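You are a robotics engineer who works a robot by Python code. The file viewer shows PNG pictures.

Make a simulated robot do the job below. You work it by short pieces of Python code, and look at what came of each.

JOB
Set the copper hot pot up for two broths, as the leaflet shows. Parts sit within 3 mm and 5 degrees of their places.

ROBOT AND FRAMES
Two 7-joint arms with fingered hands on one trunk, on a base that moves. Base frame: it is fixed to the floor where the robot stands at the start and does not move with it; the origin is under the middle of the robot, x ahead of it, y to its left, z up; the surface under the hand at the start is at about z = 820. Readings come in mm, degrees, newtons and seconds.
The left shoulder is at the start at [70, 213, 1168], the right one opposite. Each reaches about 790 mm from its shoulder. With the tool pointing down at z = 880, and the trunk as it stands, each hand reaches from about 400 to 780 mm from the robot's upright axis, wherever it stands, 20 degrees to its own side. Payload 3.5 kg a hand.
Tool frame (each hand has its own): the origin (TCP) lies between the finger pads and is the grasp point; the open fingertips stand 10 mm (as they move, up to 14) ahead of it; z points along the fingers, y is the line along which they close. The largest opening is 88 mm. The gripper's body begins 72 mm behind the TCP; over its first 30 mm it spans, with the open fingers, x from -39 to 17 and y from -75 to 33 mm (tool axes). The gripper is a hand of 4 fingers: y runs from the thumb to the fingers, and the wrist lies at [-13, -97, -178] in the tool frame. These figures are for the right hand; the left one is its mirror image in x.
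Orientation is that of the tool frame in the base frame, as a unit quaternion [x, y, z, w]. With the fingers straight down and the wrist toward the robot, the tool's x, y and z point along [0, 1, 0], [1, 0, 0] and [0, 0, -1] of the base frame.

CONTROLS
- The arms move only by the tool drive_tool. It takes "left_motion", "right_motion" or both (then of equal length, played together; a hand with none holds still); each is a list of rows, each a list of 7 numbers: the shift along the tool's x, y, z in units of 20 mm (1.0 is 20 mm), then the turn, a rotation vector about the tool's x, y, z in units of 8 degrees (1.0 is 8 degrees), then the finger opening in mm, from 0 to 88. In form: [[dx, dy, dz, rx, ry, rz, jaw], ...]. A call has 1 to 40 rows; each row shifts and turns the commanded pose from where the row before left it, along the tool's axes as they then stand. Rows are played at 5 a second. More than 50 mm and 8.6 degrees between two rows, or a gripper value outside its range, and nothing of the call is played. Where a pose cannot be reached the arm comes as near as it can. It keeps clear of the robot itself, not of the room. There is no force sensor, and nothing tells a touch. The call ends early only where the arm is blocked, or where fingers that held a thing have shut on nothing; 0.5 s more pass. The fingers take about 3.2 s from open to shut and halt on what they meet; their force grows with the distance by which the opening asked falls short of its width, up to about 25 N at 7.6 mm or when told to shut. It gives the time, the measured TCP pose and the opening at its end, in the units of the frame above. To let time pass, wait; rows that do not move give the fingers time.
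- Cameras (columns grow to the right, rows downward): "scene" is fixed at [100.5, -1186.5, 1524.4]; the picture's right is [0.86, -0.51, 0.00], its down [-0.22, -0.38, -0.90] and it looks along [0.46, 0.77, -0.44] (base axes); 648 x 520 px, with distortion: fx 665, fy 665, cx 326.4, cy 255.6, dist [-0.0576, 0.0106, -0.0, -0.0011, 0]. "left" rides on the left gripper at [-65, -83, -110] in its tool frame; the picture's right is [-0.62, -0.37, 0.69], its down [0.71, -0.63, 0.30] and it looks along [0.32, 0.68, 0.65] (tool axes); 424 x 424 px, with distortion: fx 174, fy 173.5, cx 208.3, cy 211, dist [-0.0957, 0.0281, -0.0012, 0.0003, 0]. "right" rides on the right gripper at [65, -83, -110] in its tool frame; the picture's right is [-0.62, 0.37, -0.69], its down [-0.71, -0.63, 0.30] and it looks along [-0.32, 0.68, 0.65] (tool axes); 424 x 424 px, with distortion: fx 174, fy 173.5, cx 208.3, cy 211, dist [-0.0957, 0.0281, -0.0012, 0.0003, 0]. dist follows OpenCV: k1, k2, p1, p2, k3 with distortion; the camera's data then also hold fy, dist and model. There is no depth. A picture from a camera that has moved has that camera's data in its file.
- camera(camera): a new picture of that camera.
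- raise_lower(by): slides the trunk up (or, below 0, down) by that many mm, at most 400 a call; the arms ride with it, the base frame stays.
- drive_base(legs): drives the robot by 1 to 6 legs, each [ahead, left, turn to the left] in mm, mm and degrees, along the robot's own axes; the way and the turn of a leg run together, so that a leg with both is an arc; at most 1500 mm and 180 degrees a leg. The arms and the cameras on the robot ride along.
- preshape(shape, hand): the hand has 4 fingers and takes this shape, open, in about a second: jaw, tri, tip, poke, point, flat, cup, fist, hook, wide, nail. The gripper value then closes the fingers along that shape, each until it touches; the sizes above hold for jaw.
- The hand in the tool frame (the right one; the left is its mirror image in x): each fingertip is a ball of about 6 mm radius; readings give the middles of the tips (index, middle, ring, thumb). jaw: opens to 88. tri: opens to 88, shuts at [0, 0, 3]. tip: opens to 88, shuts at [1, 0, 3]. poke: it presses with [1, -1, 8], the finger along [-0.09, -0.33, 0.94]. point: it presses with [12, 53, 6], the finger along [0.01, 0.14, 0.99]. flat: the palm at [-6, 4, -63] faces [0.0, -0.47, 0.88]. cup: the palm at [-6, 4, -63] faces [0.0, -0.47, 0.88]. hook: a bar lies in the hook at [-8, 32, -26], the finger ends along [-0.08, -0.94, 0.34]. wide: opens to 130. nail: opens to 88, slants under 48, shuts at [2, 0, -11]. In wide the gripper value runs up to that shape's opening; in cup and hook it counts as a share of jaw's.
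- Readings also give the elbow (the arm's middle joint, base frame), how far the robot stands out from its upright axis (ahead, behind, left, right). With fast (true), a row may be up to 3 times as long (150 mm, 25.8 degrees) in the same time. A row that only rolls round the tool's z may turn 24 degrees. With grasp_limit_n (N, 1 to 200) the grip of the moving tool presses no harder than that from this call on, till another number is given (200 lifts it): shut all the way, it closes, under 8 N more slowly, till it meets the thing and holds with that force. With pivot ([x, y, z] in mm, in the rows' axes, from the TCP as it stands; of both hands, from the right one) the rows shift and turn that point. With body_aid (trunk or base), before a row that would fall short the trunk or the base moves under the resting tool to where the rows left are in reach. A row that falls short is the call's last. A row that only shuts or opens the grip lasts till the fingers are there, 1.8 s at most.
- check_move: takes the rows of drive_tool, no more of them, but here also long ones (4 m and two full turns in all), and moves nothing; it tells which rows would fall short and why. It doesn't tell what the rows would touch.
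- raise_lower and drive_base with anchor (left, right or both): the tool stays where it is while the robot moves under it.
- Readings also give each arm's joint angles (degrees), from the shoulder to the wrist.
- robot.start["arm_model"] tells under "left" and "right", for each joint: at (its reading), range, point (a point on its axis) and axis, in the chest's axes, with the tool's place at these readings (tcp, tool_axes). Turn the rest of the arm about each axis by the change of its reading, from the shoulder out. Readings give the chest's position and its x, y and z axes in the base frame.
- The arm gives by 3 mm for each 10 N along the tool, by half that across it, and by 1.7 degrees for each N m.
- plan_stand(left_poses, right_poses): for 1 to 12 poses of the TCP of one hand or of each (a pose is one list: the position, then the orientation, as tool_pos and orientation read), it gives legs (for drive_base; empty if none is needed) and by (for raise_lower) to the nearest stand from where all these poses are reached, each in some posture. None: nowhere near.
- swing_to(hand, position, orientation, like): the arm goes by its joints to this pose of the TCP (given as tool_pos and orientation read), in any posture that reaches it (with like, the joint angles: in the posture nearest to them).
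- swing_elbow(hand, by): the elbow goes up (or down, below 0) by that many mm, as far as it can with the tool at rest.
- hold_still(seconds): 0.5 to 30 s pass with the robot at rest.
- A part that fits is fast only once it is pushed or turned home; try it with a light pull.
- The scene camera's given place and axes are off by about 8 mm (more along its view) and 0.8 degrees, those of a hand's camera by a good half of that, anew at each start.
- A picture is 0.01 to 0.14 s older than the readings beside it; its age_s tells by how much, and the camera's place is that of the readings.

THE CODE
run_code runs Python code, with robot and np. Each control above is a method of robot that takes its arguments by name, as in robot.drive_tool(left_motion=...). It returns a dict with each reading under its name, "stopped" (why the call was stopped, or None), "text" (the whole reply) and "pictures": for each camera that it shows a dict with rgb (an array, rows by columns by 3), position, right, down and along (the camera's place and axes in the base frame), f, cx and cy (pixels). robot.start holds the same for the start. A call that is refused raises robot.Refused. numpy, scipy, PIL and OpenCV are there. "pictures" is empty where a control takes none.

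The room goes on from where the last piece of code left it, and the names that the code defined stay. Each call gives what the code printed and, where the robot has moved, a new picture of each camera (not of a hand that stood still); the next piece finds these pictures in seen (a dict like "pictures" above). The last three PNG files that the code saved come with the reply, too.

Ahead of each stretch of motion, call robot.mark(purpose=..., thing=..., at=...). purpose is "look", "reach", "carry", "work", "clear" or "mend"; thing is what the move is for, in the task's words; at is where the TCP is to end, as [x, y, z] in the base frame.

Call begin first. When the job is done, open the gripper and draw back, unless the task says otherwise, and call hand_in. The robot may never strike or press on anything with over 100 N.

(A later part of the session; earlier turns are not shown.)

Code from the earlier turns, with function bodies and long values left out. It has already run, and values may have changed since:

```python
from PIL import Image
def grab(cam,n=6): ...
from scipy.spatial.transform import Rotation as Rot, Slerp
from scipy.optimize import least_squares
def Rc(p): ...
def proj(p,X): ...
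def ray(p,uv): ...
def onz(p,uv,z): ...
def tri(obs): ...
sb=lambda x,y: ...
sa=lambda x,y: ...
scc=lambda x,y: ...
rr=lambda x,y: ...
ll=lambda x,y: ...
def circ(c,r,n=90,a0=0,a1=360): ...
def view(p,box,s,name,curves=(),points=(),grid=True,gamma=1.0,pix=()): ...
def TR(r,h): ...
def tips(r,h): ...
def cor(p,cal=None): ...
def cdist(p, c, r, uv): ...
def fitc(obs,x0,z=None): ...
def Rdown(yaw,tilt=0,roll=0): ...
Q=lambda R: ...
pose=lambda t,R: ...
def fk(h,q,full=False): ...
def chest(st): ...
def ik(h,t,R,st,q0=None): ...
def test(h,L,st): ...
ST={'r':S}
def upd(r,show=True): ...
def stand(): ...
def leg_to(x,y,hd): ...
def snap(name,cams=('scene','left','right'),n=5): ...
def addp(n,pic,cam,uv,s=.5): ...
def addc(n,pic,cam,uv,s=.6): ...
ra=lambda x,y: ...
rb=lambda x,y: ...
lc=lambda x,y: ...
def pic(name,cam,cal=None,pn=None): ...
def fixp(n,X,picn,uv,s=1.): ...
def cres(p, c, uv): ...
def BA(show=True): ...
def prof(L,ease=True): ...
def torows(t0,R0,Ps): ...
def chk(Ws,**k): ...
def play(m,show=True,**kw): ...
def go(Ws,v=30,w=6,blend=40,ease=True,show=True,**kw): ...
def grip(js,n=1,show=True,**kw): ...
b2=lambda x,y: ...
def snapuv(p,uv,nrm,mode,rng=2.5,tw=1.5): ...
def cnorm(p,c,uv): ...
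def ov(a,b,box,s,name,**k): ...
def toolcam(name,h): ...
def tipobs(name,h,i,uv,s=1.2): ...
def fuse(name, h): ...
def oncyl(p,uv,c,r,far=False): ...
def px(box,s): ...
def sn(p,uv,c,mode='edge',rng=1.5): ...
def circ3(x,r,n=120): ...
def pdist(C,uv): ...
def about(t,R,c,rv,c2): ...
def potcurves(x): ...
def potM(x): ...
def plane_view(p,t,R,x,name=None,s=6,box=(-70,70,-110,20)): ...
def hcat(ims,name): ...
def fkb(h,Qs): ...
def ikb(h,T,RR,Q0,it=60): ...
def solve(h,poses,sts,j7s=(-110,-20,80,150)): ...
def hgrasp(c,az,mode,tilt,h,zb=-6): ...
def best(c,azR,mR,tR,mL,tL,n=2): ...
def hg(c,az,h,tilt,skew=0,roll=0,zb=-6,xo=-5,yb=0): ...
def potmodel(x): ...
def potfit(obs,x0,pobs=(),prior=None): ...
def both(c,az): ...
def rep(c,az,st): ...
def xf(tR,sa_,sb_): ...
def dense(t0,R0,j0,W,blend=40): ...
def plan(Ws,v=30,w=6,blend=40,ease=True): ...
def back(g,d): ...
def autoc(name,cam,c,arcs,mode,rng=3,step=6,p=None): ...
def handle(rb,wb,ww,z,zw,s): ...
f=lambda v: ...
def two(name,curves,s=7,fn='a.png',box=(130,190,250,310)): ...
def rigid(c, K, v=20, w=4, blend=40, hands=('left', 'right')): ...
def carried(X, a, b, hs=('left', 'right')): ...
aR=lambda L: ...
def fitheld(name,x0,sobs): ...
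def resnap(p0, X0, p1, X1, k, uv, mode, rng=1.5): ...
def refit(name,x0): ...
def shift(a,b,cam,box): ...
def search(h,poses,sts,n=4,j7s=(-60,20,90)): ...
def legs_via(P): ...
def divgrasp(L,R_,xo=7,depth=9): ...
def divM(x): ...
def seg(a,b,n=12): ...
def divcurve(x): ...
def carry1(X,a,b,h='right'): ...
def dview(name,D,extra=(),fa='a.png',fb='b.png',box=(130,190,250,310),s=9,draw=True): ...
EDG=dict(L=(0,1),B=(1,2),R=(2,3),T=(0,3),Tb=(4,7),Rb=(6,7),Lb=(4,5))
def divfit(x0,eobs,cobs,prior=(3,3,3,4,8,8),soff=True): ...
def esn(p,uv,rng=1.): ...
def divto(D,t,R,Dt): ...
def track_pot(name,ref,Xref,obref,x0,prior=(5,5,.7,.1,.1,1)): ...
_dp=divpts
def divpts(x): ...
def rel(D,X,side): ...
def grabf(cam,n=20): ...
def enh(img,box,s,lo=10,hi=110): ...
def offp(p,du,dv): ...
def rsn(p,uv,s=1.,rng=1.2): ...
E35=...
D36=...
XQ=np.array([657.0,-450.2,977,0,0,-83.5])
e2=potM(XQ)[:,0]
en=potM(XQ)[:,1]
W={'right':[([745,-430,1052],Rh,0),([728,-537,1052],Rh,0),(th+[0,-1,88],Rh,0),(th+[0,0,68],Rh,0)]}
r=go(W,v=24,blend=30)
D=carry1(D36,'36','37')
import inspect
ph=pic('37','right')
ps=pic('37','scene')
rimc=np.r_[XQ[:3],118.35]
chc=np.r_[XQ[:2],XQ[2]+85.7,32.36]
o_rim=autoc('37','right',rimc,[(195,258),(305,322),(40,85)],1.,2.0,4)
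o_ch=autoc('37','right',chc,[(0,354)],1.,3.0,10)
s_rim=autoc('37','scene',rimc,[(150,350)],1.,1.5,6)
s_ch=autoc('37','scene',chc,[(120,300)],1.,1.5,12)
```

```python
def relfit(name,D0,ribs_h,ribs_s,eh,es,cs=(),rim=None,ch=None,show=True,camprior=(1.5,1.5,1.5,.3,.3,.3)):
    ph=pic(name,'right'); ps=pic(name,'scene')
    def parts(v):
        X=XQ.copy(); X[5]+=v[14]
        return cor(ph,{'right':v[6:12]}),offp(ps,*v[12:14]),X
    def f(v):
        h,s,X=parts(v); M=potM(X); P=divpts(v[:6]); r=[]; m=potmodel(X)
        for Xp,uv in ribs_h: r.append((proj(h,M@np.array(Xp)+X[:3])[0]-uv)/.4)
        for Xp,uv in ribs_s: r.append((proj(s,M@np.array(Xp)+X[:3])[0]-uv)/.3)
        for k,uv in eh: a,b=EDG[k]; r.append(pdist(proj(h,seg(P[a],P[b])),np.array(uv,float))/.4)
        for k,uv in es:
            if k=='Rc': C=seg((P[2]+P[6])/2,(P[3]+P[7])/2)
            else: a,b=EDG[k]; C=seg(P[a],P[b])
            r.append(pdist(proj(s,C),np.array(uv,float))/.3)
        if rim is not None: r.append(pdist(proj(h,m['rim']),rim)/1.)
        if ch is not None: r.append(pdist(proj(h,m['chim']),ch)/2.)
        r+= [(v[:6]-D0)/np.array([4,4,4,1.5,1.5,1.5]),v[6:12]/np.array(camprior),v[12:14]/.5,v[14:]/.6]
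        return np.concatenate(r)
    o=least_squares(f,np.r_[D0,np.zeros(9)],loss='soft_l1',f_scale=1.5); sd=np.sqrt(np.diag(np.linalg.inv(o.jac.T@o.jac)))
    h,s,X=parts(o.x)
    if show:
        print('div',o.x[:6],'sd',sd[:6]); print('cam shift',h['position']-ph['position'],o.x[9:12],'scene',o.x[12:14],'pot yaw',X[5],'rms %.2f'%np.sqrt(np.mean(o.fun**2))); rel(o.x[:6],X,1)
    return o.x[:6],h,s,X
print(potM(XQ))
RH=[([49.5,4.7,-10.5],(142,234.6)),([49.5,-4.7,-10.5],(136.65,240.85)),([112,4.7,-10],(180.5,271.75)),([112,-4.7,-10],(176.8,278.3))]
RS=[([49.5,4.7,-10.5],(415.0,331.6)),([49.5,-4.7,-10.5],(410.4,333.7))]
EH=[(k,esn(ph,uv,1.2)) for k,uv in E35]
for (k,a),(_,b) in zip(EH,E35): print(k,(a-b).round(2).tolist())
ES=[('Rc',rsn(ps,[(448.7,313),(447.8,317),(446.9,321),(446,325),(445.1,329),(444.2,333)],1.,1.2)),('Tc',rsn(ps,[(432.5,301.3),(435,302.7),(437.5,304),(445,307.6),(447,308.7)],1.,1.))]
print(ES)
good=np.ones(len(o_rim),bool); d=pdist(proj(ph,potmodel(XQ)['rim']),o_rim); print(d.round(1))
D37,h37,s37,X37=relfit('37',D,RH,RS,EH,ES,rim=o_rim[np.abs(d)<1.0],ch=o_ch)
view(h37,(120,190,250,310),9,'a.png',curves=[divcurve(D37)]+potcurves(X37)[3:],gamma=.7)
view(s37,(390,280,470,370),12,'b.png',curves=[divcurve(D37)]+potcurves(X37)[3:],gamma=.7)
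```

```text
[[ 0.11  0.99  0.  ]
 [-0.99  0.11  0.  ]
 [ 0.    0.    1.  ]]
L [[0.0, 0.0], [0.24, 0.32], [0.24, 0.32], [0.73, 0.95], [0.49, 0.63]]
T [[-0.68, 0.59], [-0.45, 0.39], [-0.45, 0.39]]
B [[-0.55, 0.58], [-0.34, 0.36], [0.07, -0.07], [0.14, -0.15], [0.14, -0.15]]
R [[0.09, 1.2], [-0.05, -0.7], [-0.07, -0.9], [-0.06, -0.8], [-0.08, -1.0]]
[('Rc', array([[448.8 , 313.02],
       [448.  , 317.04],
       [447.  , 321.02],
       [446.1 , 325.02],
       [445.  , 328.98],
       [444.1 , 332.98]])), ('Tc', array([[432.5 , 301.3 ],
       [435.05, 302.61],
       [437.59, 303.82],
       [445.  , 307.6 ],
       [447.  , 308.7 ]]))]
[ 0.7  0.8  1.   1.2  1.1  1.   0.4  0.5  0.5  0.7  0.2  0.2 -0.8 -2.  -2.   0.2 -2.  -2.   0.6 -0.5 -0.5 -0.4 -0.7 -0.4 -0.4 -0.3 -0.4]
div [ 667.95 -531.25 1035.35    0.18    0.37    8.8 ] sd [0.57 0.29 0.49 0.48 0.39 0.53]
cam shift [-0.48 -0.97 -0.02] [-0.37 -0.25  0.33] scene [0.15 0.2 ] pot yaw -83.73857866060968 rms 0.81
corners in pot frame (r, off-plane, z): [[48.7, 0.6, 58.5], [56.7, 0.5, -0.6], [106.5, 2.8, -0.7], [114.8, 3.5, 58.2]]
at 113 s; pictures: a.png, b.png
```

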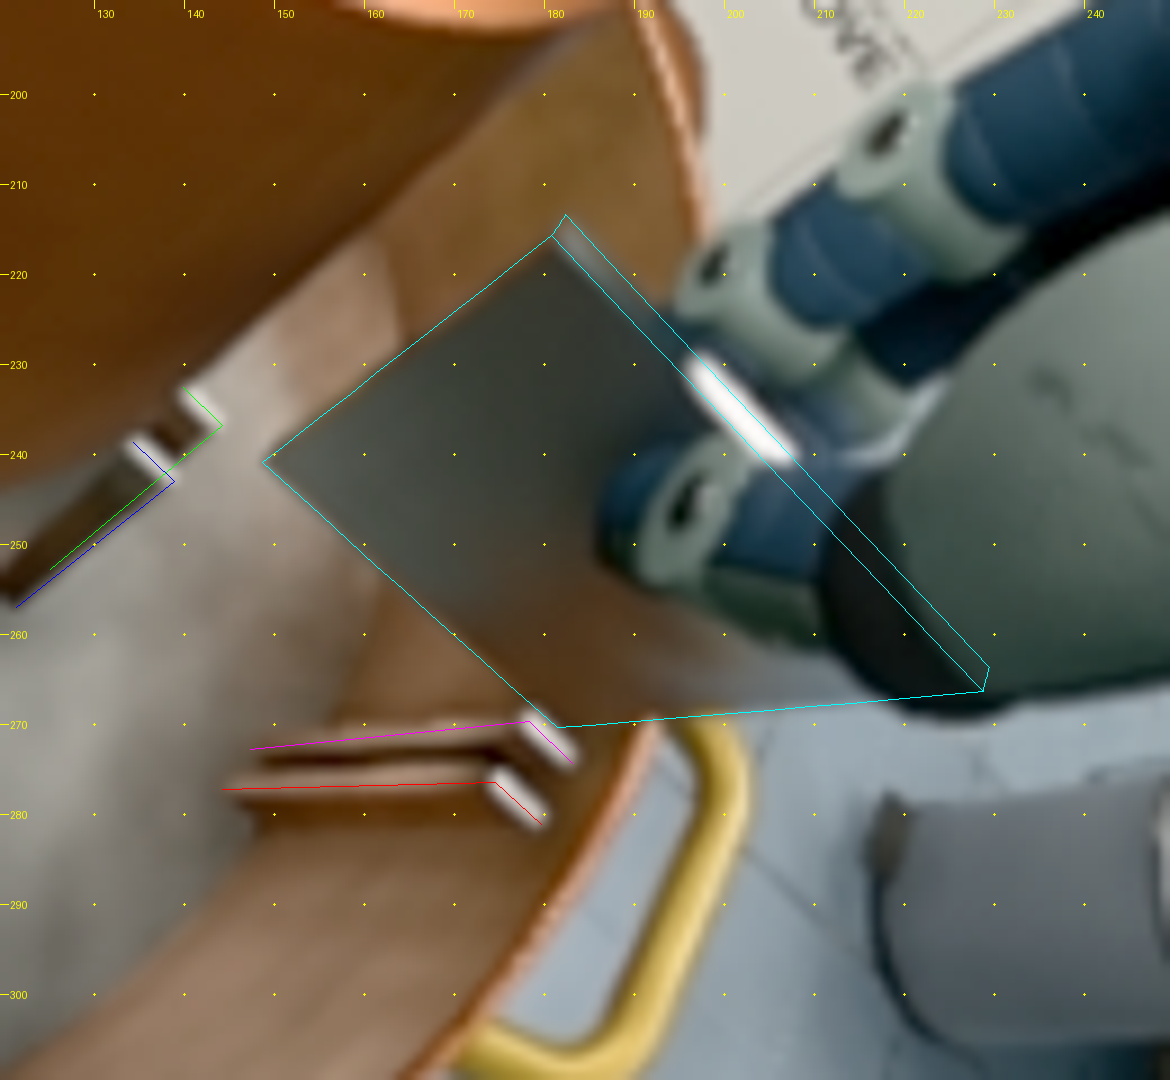

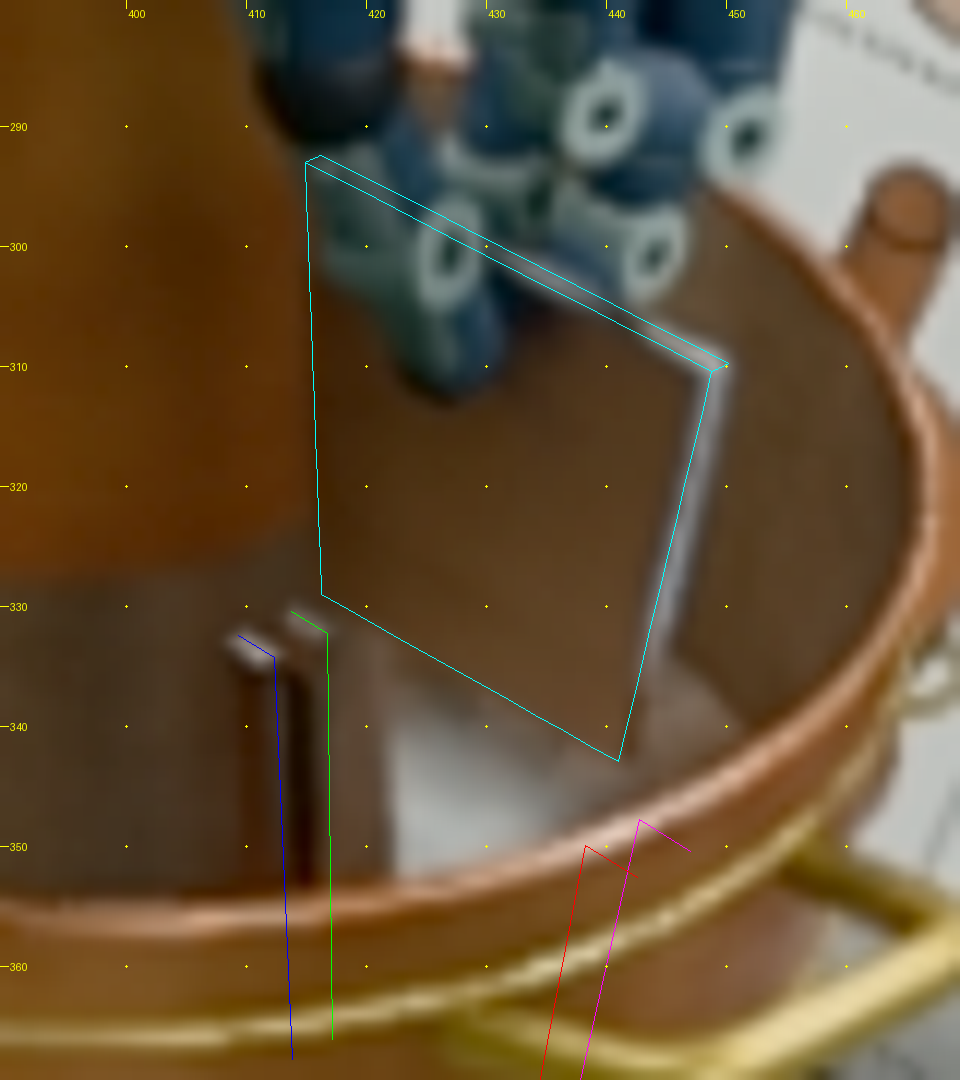

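```python
ims=[view(pic(n,'right'),(140,205,230,285),7,None,gamma=.6,pix=np.concatenate([uv for k,uv in E35])) for n in ('35','36','37')]
W=sum(i.width for i in ims); o=Image.new('RGB',(W,ims[0].height)); x=0
for i in ims: o.paste(i,(x,0)); x+=i.width
o.save('a.png')
view(pic('37','right'),(165,255,230,285),18,'b.png',gamma=.6)
view(pic('37','scene'),(405,300,455,352),20,'c.png',gamma=.55)
```

```text
at 113 s; pictures: a.png, b.png, c.png
```

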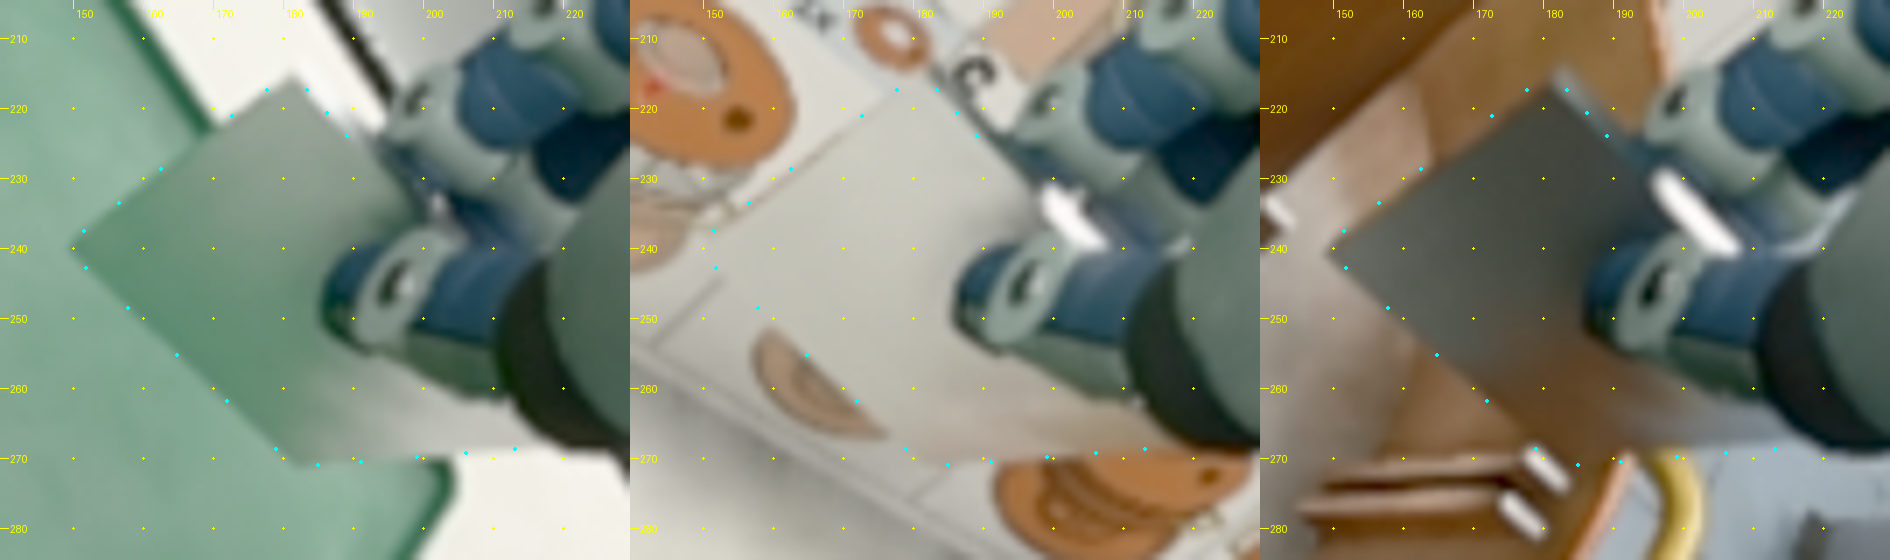

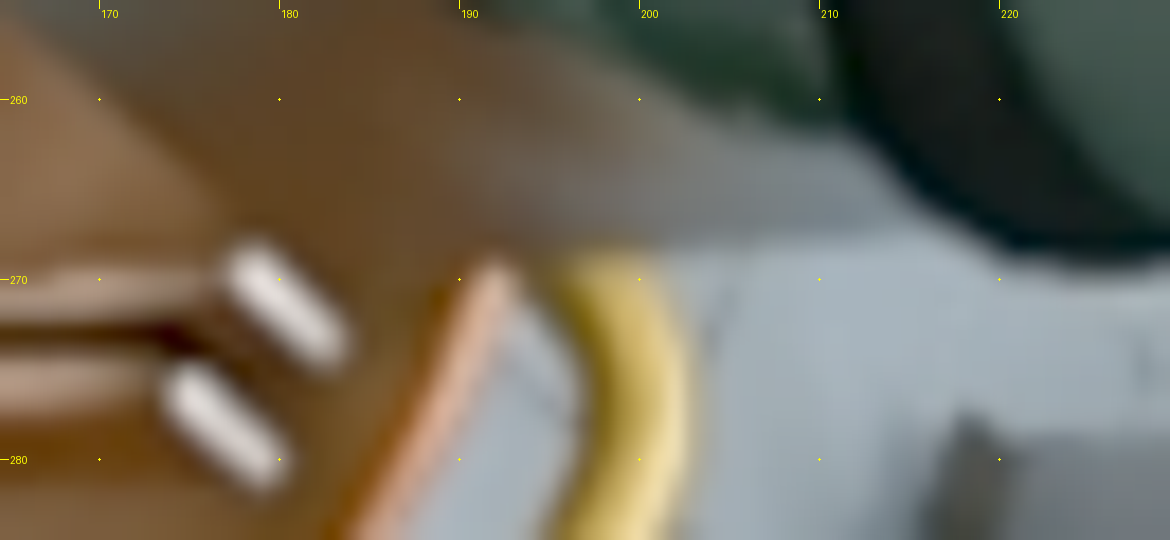

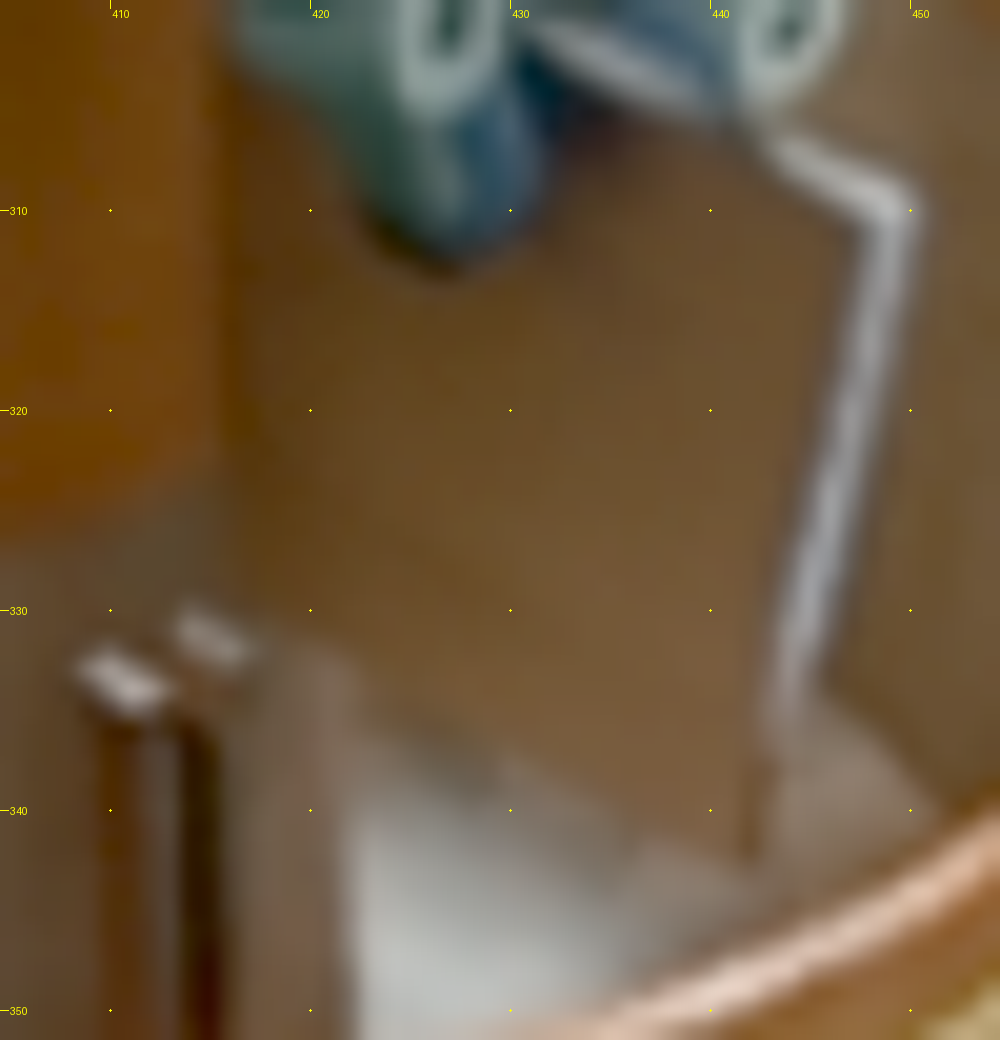

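```python
t,R=fuse('37','right')
def Dtarget(X,z): return np.r_[X[:3]+potM(X)@[81.3,0,z],0,0,X[5]+90]
Dt=Dtarget(X37,58.4-16)
t1,R1=divto(D37,t,R,Dt); print(t1-t,np.degrees(Rot.from_matrix(R1@R.T).as_rotvec()))
robot.mark(purpose='carry',thing='second divider',at=[float(t1[0]),float(t1[1]),959])
go({'right':[(t1,R1,0)]},v=7,w=2)
snap('38',('scene','right'),5)
D=carry1(D37,'37','38'); print(D); rel(D,X37,1)
dview('38',D,extra=potcurves(X37)[3:],box=(120,190,250,310),s=9)
```

```text
[ -1.81   0.23 -15.96] [-0.13 -0.39 -2.54]
t 113.9 stopped None base [137.8, 56.9, 8.5] chest [141.3, 53.3, 1168.0]
left [ 598.9  279.3 1100.9] yaw 25.7 z-axis [0.004, -0.0, -1.0] w 39.4 q [157.5, 15.8, 38.7, 117.7, 51.3, -10.3, 14.6] el [296.1, 355.6, 1423.1]
right [ 665.4 -527.3 1012.3] yaw 6.0 z-axis [0.091, -0.012, -0.996] w 0.0 q [141.0, 46.3, -57.2, 64.1, -53.4, -20.6, -25.2] el [399.7, -355.5, 1307.4]
[ 667.68 -533.62 1019.93   -0.36   -0.25    6.61]
corners in pot frame (r, off-plane, z): [[51.0, 1.3, 42.7], [59.6, 1.6, -16.2], [109.4, 1.9, -15.9], [117.2, 1.7, 43.1]]
scene box 390.0 290.0
at 114 s; pictures: scene, right, a.png, b.png
```

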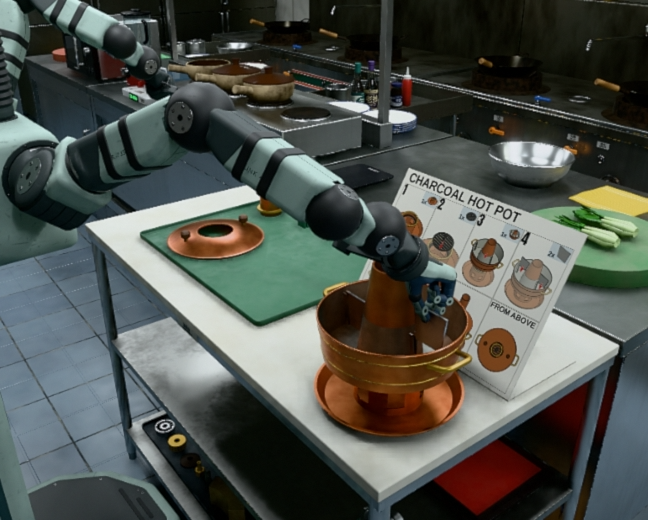

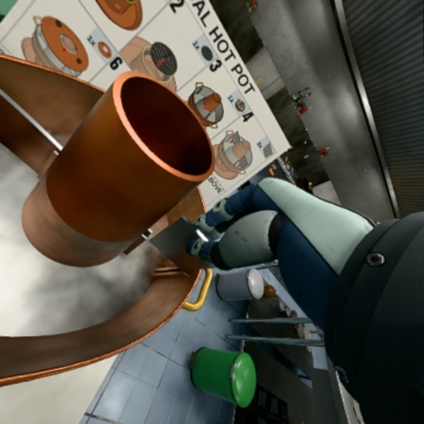

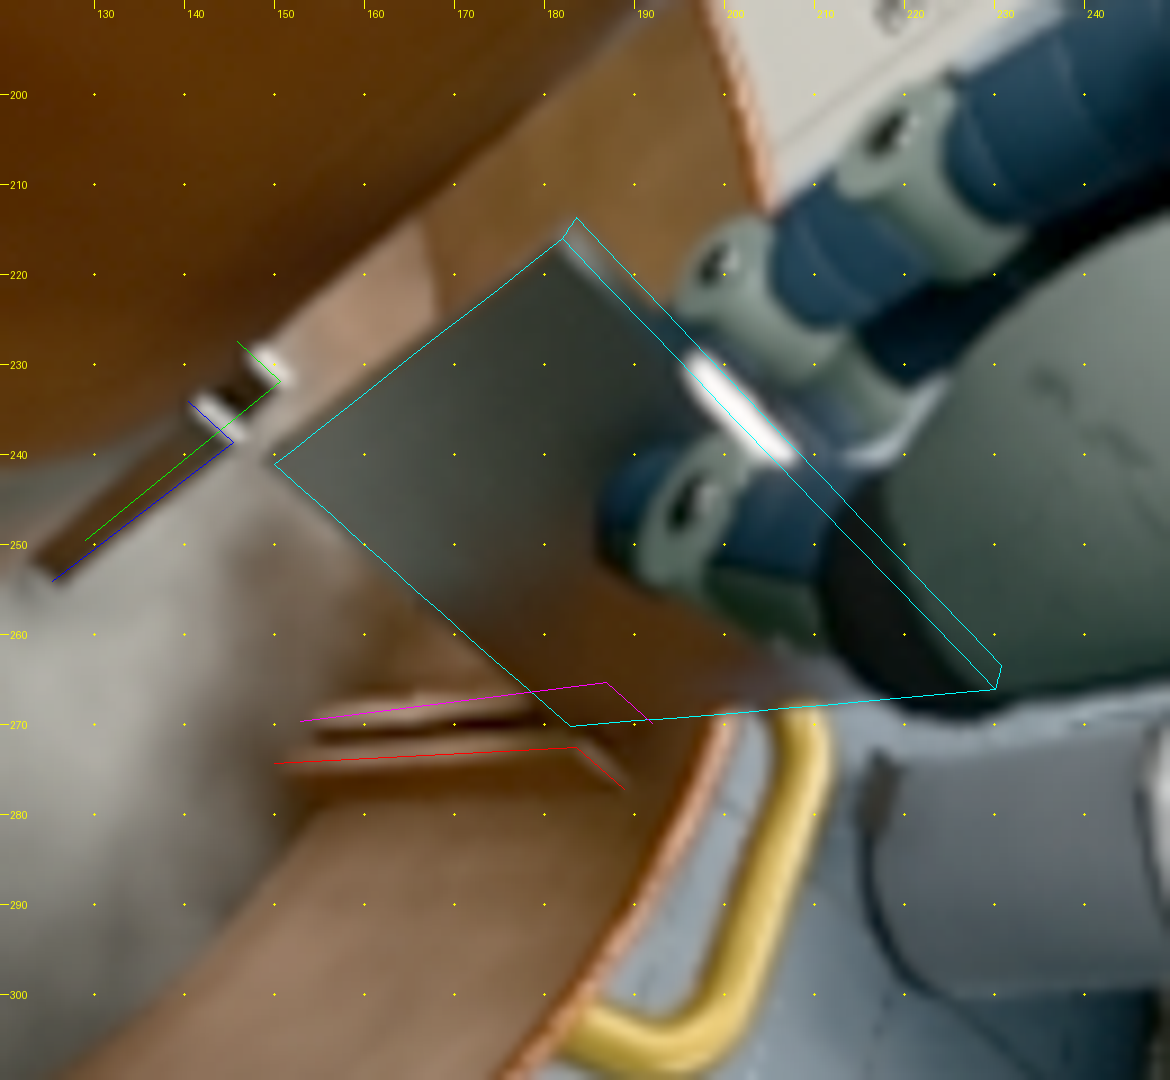

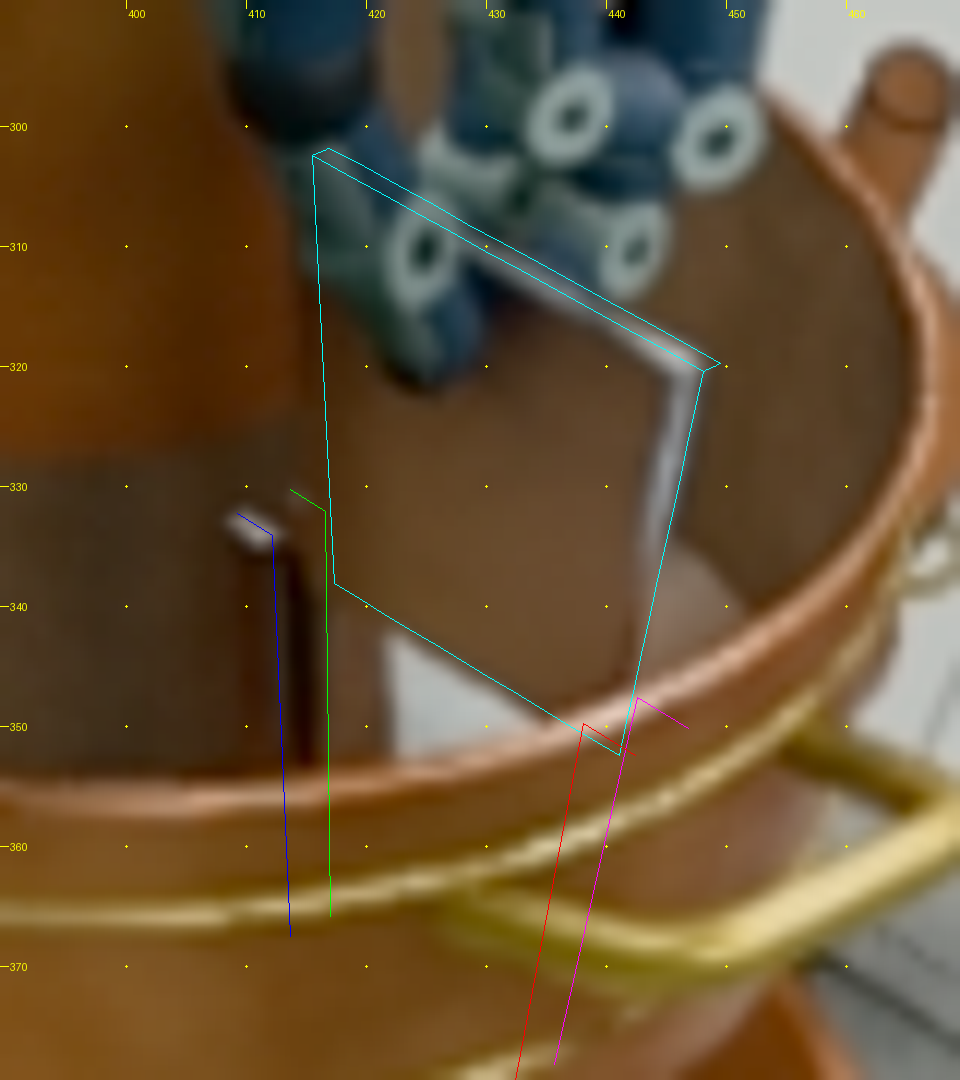

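```python
ph=pic('38','right'); ps=pic('38','scene')
o_rim=autoc('38','right',rimc,[(195,258),(65,85)],1.,2.5,4); d=pdist(proj(ph,potmodel(XQ)['rim']),o_rim); print(d.round(1))
o_ch=autoc('38','right',chc,[(0,354)],1.,3.0,10)
EH38=[(k,esn(ph,uv,1.)) for k,uv in EH]; EH38[3]=('R',EH38[3][1][1:])
for (k,a),(_,b) in zip(EH38,EH): print(k,(a-b[-len(a):]).round(2).tolist())
RH=[([49.5,4.7,-10.5],(149.4,230.2)),([49.5,-4.7,-10.5],(144,236.2)),([112,-4.7,-10],(185.9,274.5))]
RS=[([49.5,-4.7,-10.5],(410.4,333.7))]
ES=[('Rc',rsn(ps,[(446.2,323),(445.4,327),(444.6,331),(443.9,334)],1.,1.2)),('Tc',rsn(ps,[(431,311.8),(434,313.4),(437,315),(441,317.2),(444.5,319.1)],1.,1.))]
D38,h38,s38,X38=relfit('38',Dt,RH,RS,EH38,ES,rim=o_rim,ch=o_ch)
view(h38,(120,190,250,310),9,'a.png',curves=[divcurve(D38)]+potcurves(X38)[3:],gamma=.7)
view(s38,(390,290,470,380),12,'b.png',curves=[divcurve(D38)]+potcurves(X38)[3:],gamma=.7)
```

```text
[ 2.5  2.3  1.6  1.1  0.5 -0.2 -0.1 -0.6 -0.8 -1.1 -0.9 -1.2  0.6  1.1  1.6  2.1  2.5]
L [[0.0, 0.0], [-0.12, -0.16], [0.06, 0.08], [0.18, 0.24], [0.41, 0.57]]
T [[-0.07, 0.07], [-0.07, 0.07], [-0.07, 0.07]]
B [[0.07, -0.07], [0.07, -0.07], [-0.07, 0.07], [0.07, -0.07], [-0.07, 0.07]]
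R [[-0.06, -0.4], [0.03, 0.2], [0.02, 0.1], [0.0, 0.0]]
div [ 665.05 -532.17 1020.63    1.25   -0.68    7.46] sd [0.61 0.3  0.61 0.48 0.38 0.53]
cam shift [-0.77 -0.19  0.5 ] [-0.23  0.3   0.06] scene [0.13 0.07] pot yaw -83.7938068430625 rms 0.66
corners in pot frame (r, off-plane, z): [[49.3, -1.6, 44.4], [56.2, -0.7, -14.8], [105.9, 0.4, -15.9], [115.4, -0.1, 42.9]]
at 114 s; pictures: a.png, b.png
```

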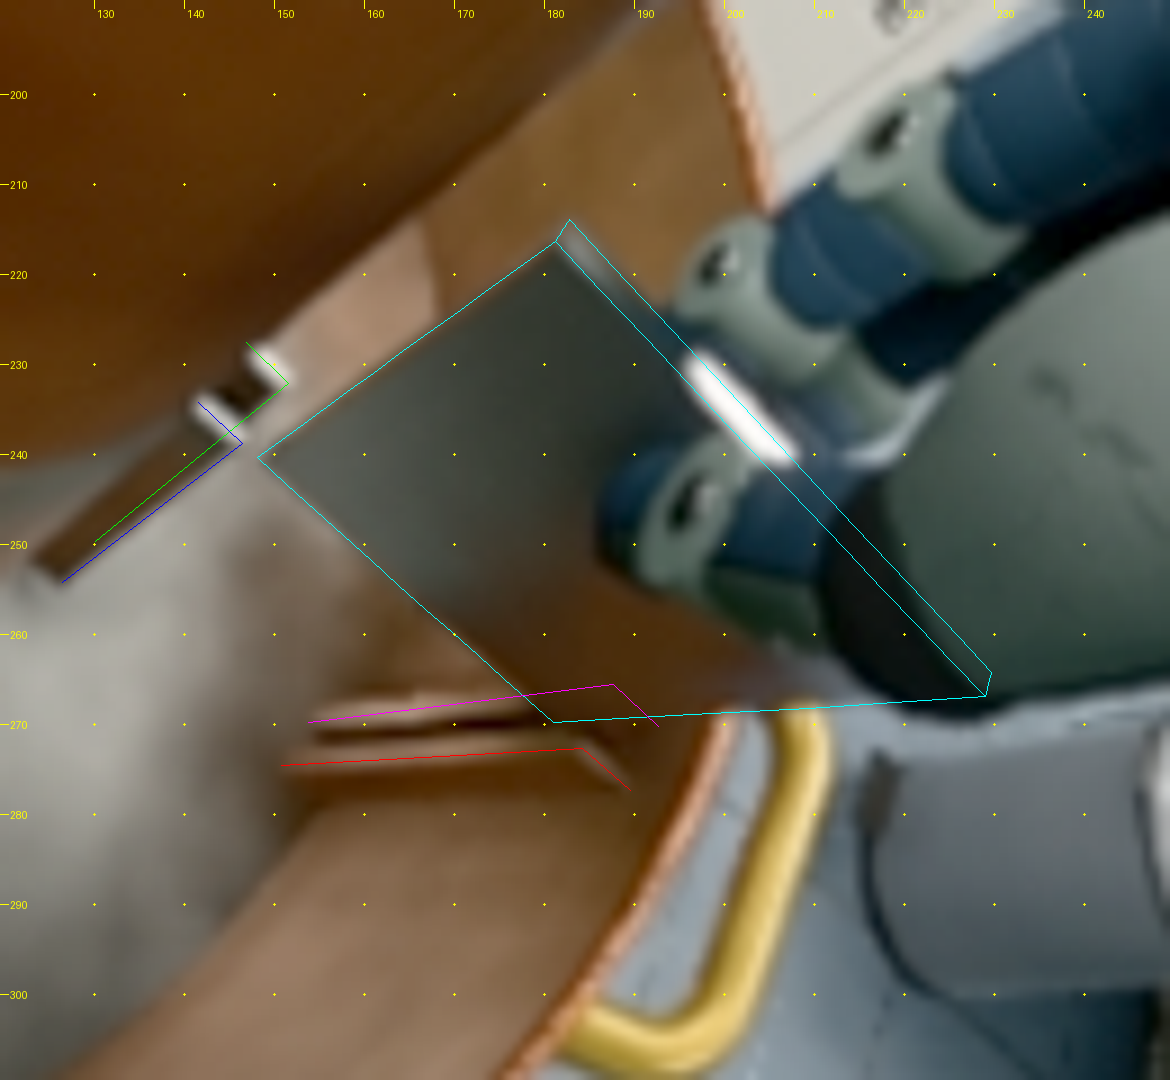

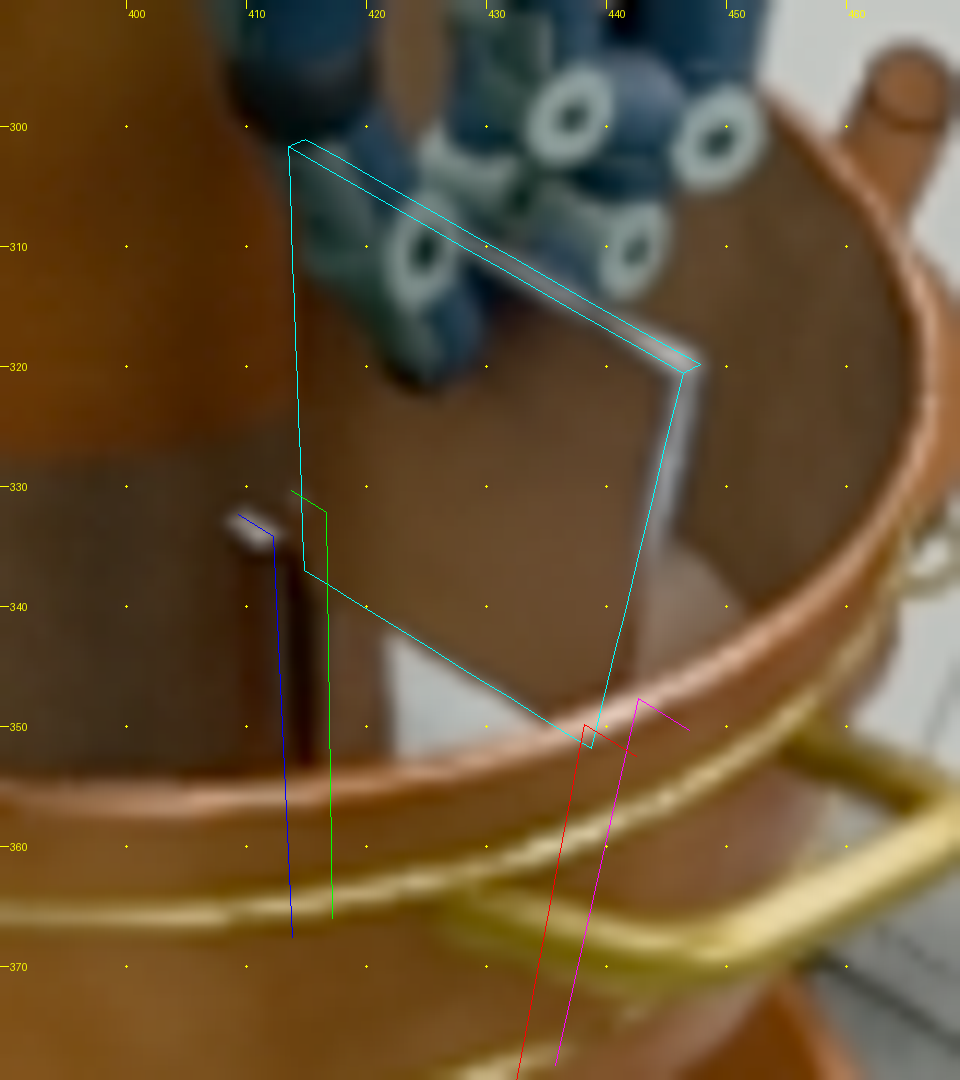

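```python
t,R=fuse('38','right')
Rm=Rot.from_matrix([R,R1]).mean().as_matrix(); r=dict(ST['r']); r['right_orientation']=Rot.from_matrix(Rm).as_quat().tolist(); ST['r']=r
t2=t+np.array([0,0,-27])+0.2*np.array(en); R2=Rot.from_euler('z',-0.5,degrees=True).as_matrix()@Rm
go({'right':[(t2,R2,0)]},v=8,w=2,grasp_limit_n=7)
snap('39',('scene','right'),5)
D=Dtarget(X38,43.3-27)
dview('39',D,extra=potcurves(X38)[3:],box=(120,190,250,310),s=9)
print(shift('22','39','scene',(330,340,400,380)))
```

```text
t 115.2 stopped None base [137.8, 56.9, 8.5] chest [141.5, 53.2, 1168.0]
left [ 599.1  279.2 1100.9] yaw 25.7 z-axis [0.004, -0.0, -1.0] w 39.4 q [157.5, 15.8, 38.7, 117.8, 51.3, -10.3, 14.6] el [296.1, 355.6, 1423.1]
right [ 664.6 -528.8  984.3] yaw 5.5 z-axis [0.088, -0.01, -0.996] w 0.0 q [137.8, 47.6, -55.2, 65.1, -52.3, -17.6, -26.8] el [402.9, -358.3, 1292.3]
scene box 390.0 310.0
(array([0.34, 0.53]), 0.721)
at 115 s; pictures: scene, right, a.png, b.png
```

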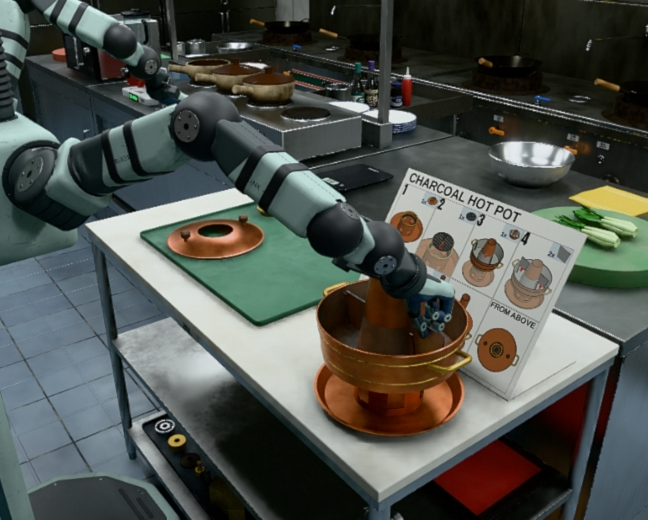

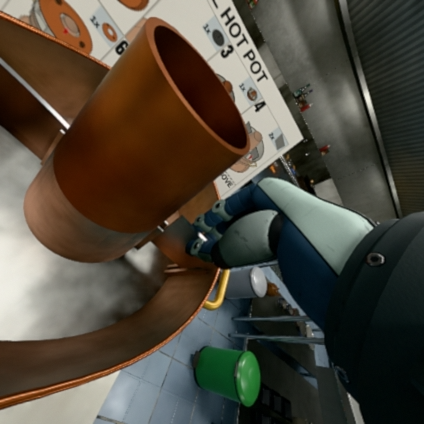

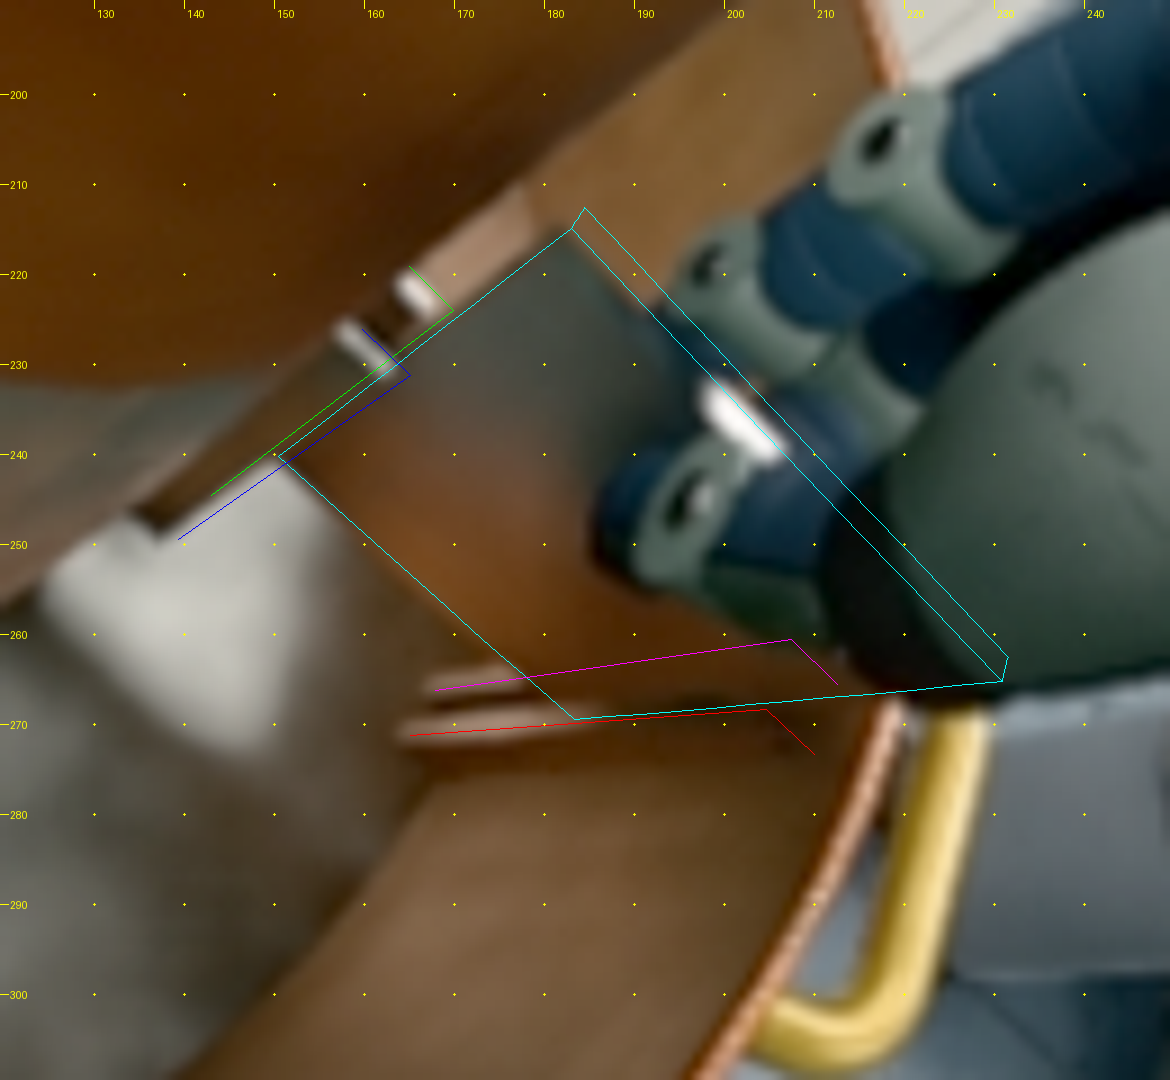

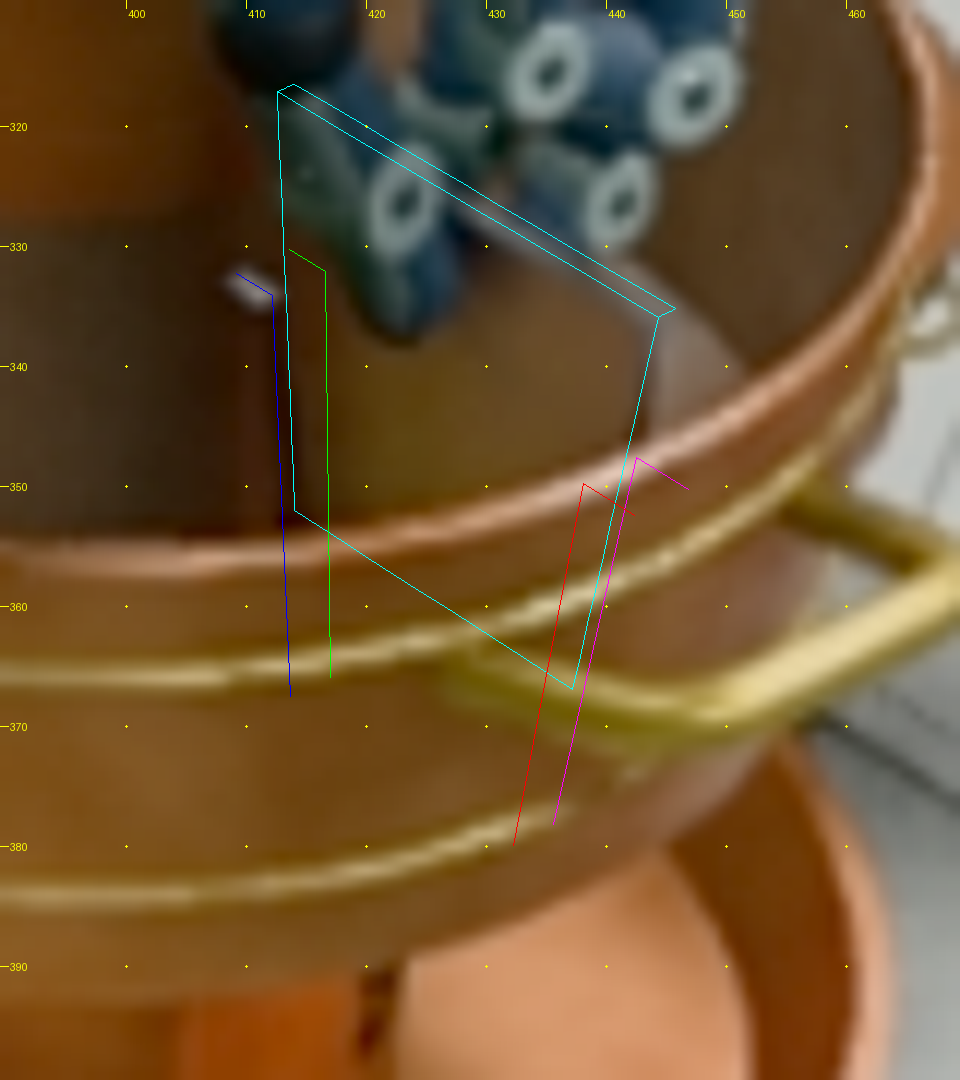

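```python
print(shift('38','39','scene',(425,345,475,378)),shift('22','39','scene',(318,278,345,300)))
t,R=fuse('39','right')
Rm=Rot.from_matrix([R,R2,R2]).mean().as_matrix(); r=dict(ST['r']); r['right_orientation']=Rot.from_matrix(Rm).as_quat().tolist(); ST['r']=r
t3=t+np.array([0,0,-28.5])+0.4*np.array(en)-0.4*np.array(e2)
go({'right':[(t3,Rm,0)]},v=7,w=2,grasp_limit_n=10)
snap('40',('scene','right'),5)
D=Dtarget(X38,-10)
dview('40',D,extra=potcurves(X38)[3:],box=(120,190,250,310),s=9)
print(fuse('40','right')[0],t3,shift('38','40','scene',(445,345,475,378)),shift('22','40','scene',(318,278,345,300)))
```

```text
(array([0. , 0.1]), 0.907) (array([ 0.02, -0.24]), 0.97)
t 116.7 stopped None base [137.8, 56.9, 8.5] chest [140.0, 52.5, 1167.9]
left [ 596.8  280.4 1100.7] yaw 25.7 z-axis [0.004, -0.0, -1.0] w 39.4 q [157.4, 15.7, 38.7, 117.7, 51.3, -10.3, 14.6] el [298.0, 356.7, 1426.6]
right [ 666.  -526.5  959.8] yaw 5.7 z-axis [0.093, -0.014, -0.996] w 0.0 q [133.7, 49.6, -52.0, 64.4, -51.4, -15.2, -28.5] el [409.5, -364.2, 1275.4]
scene box 390.0 320.0
[ 665.83 -526.1   959.72] [ 664.8  -527.21  955.81] (array([-0.02,  0.05]), 0.999) (array([-6.53,  2.87]), 0.855)
at 117 s; pictures: scene, right, a.png, b.png
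```

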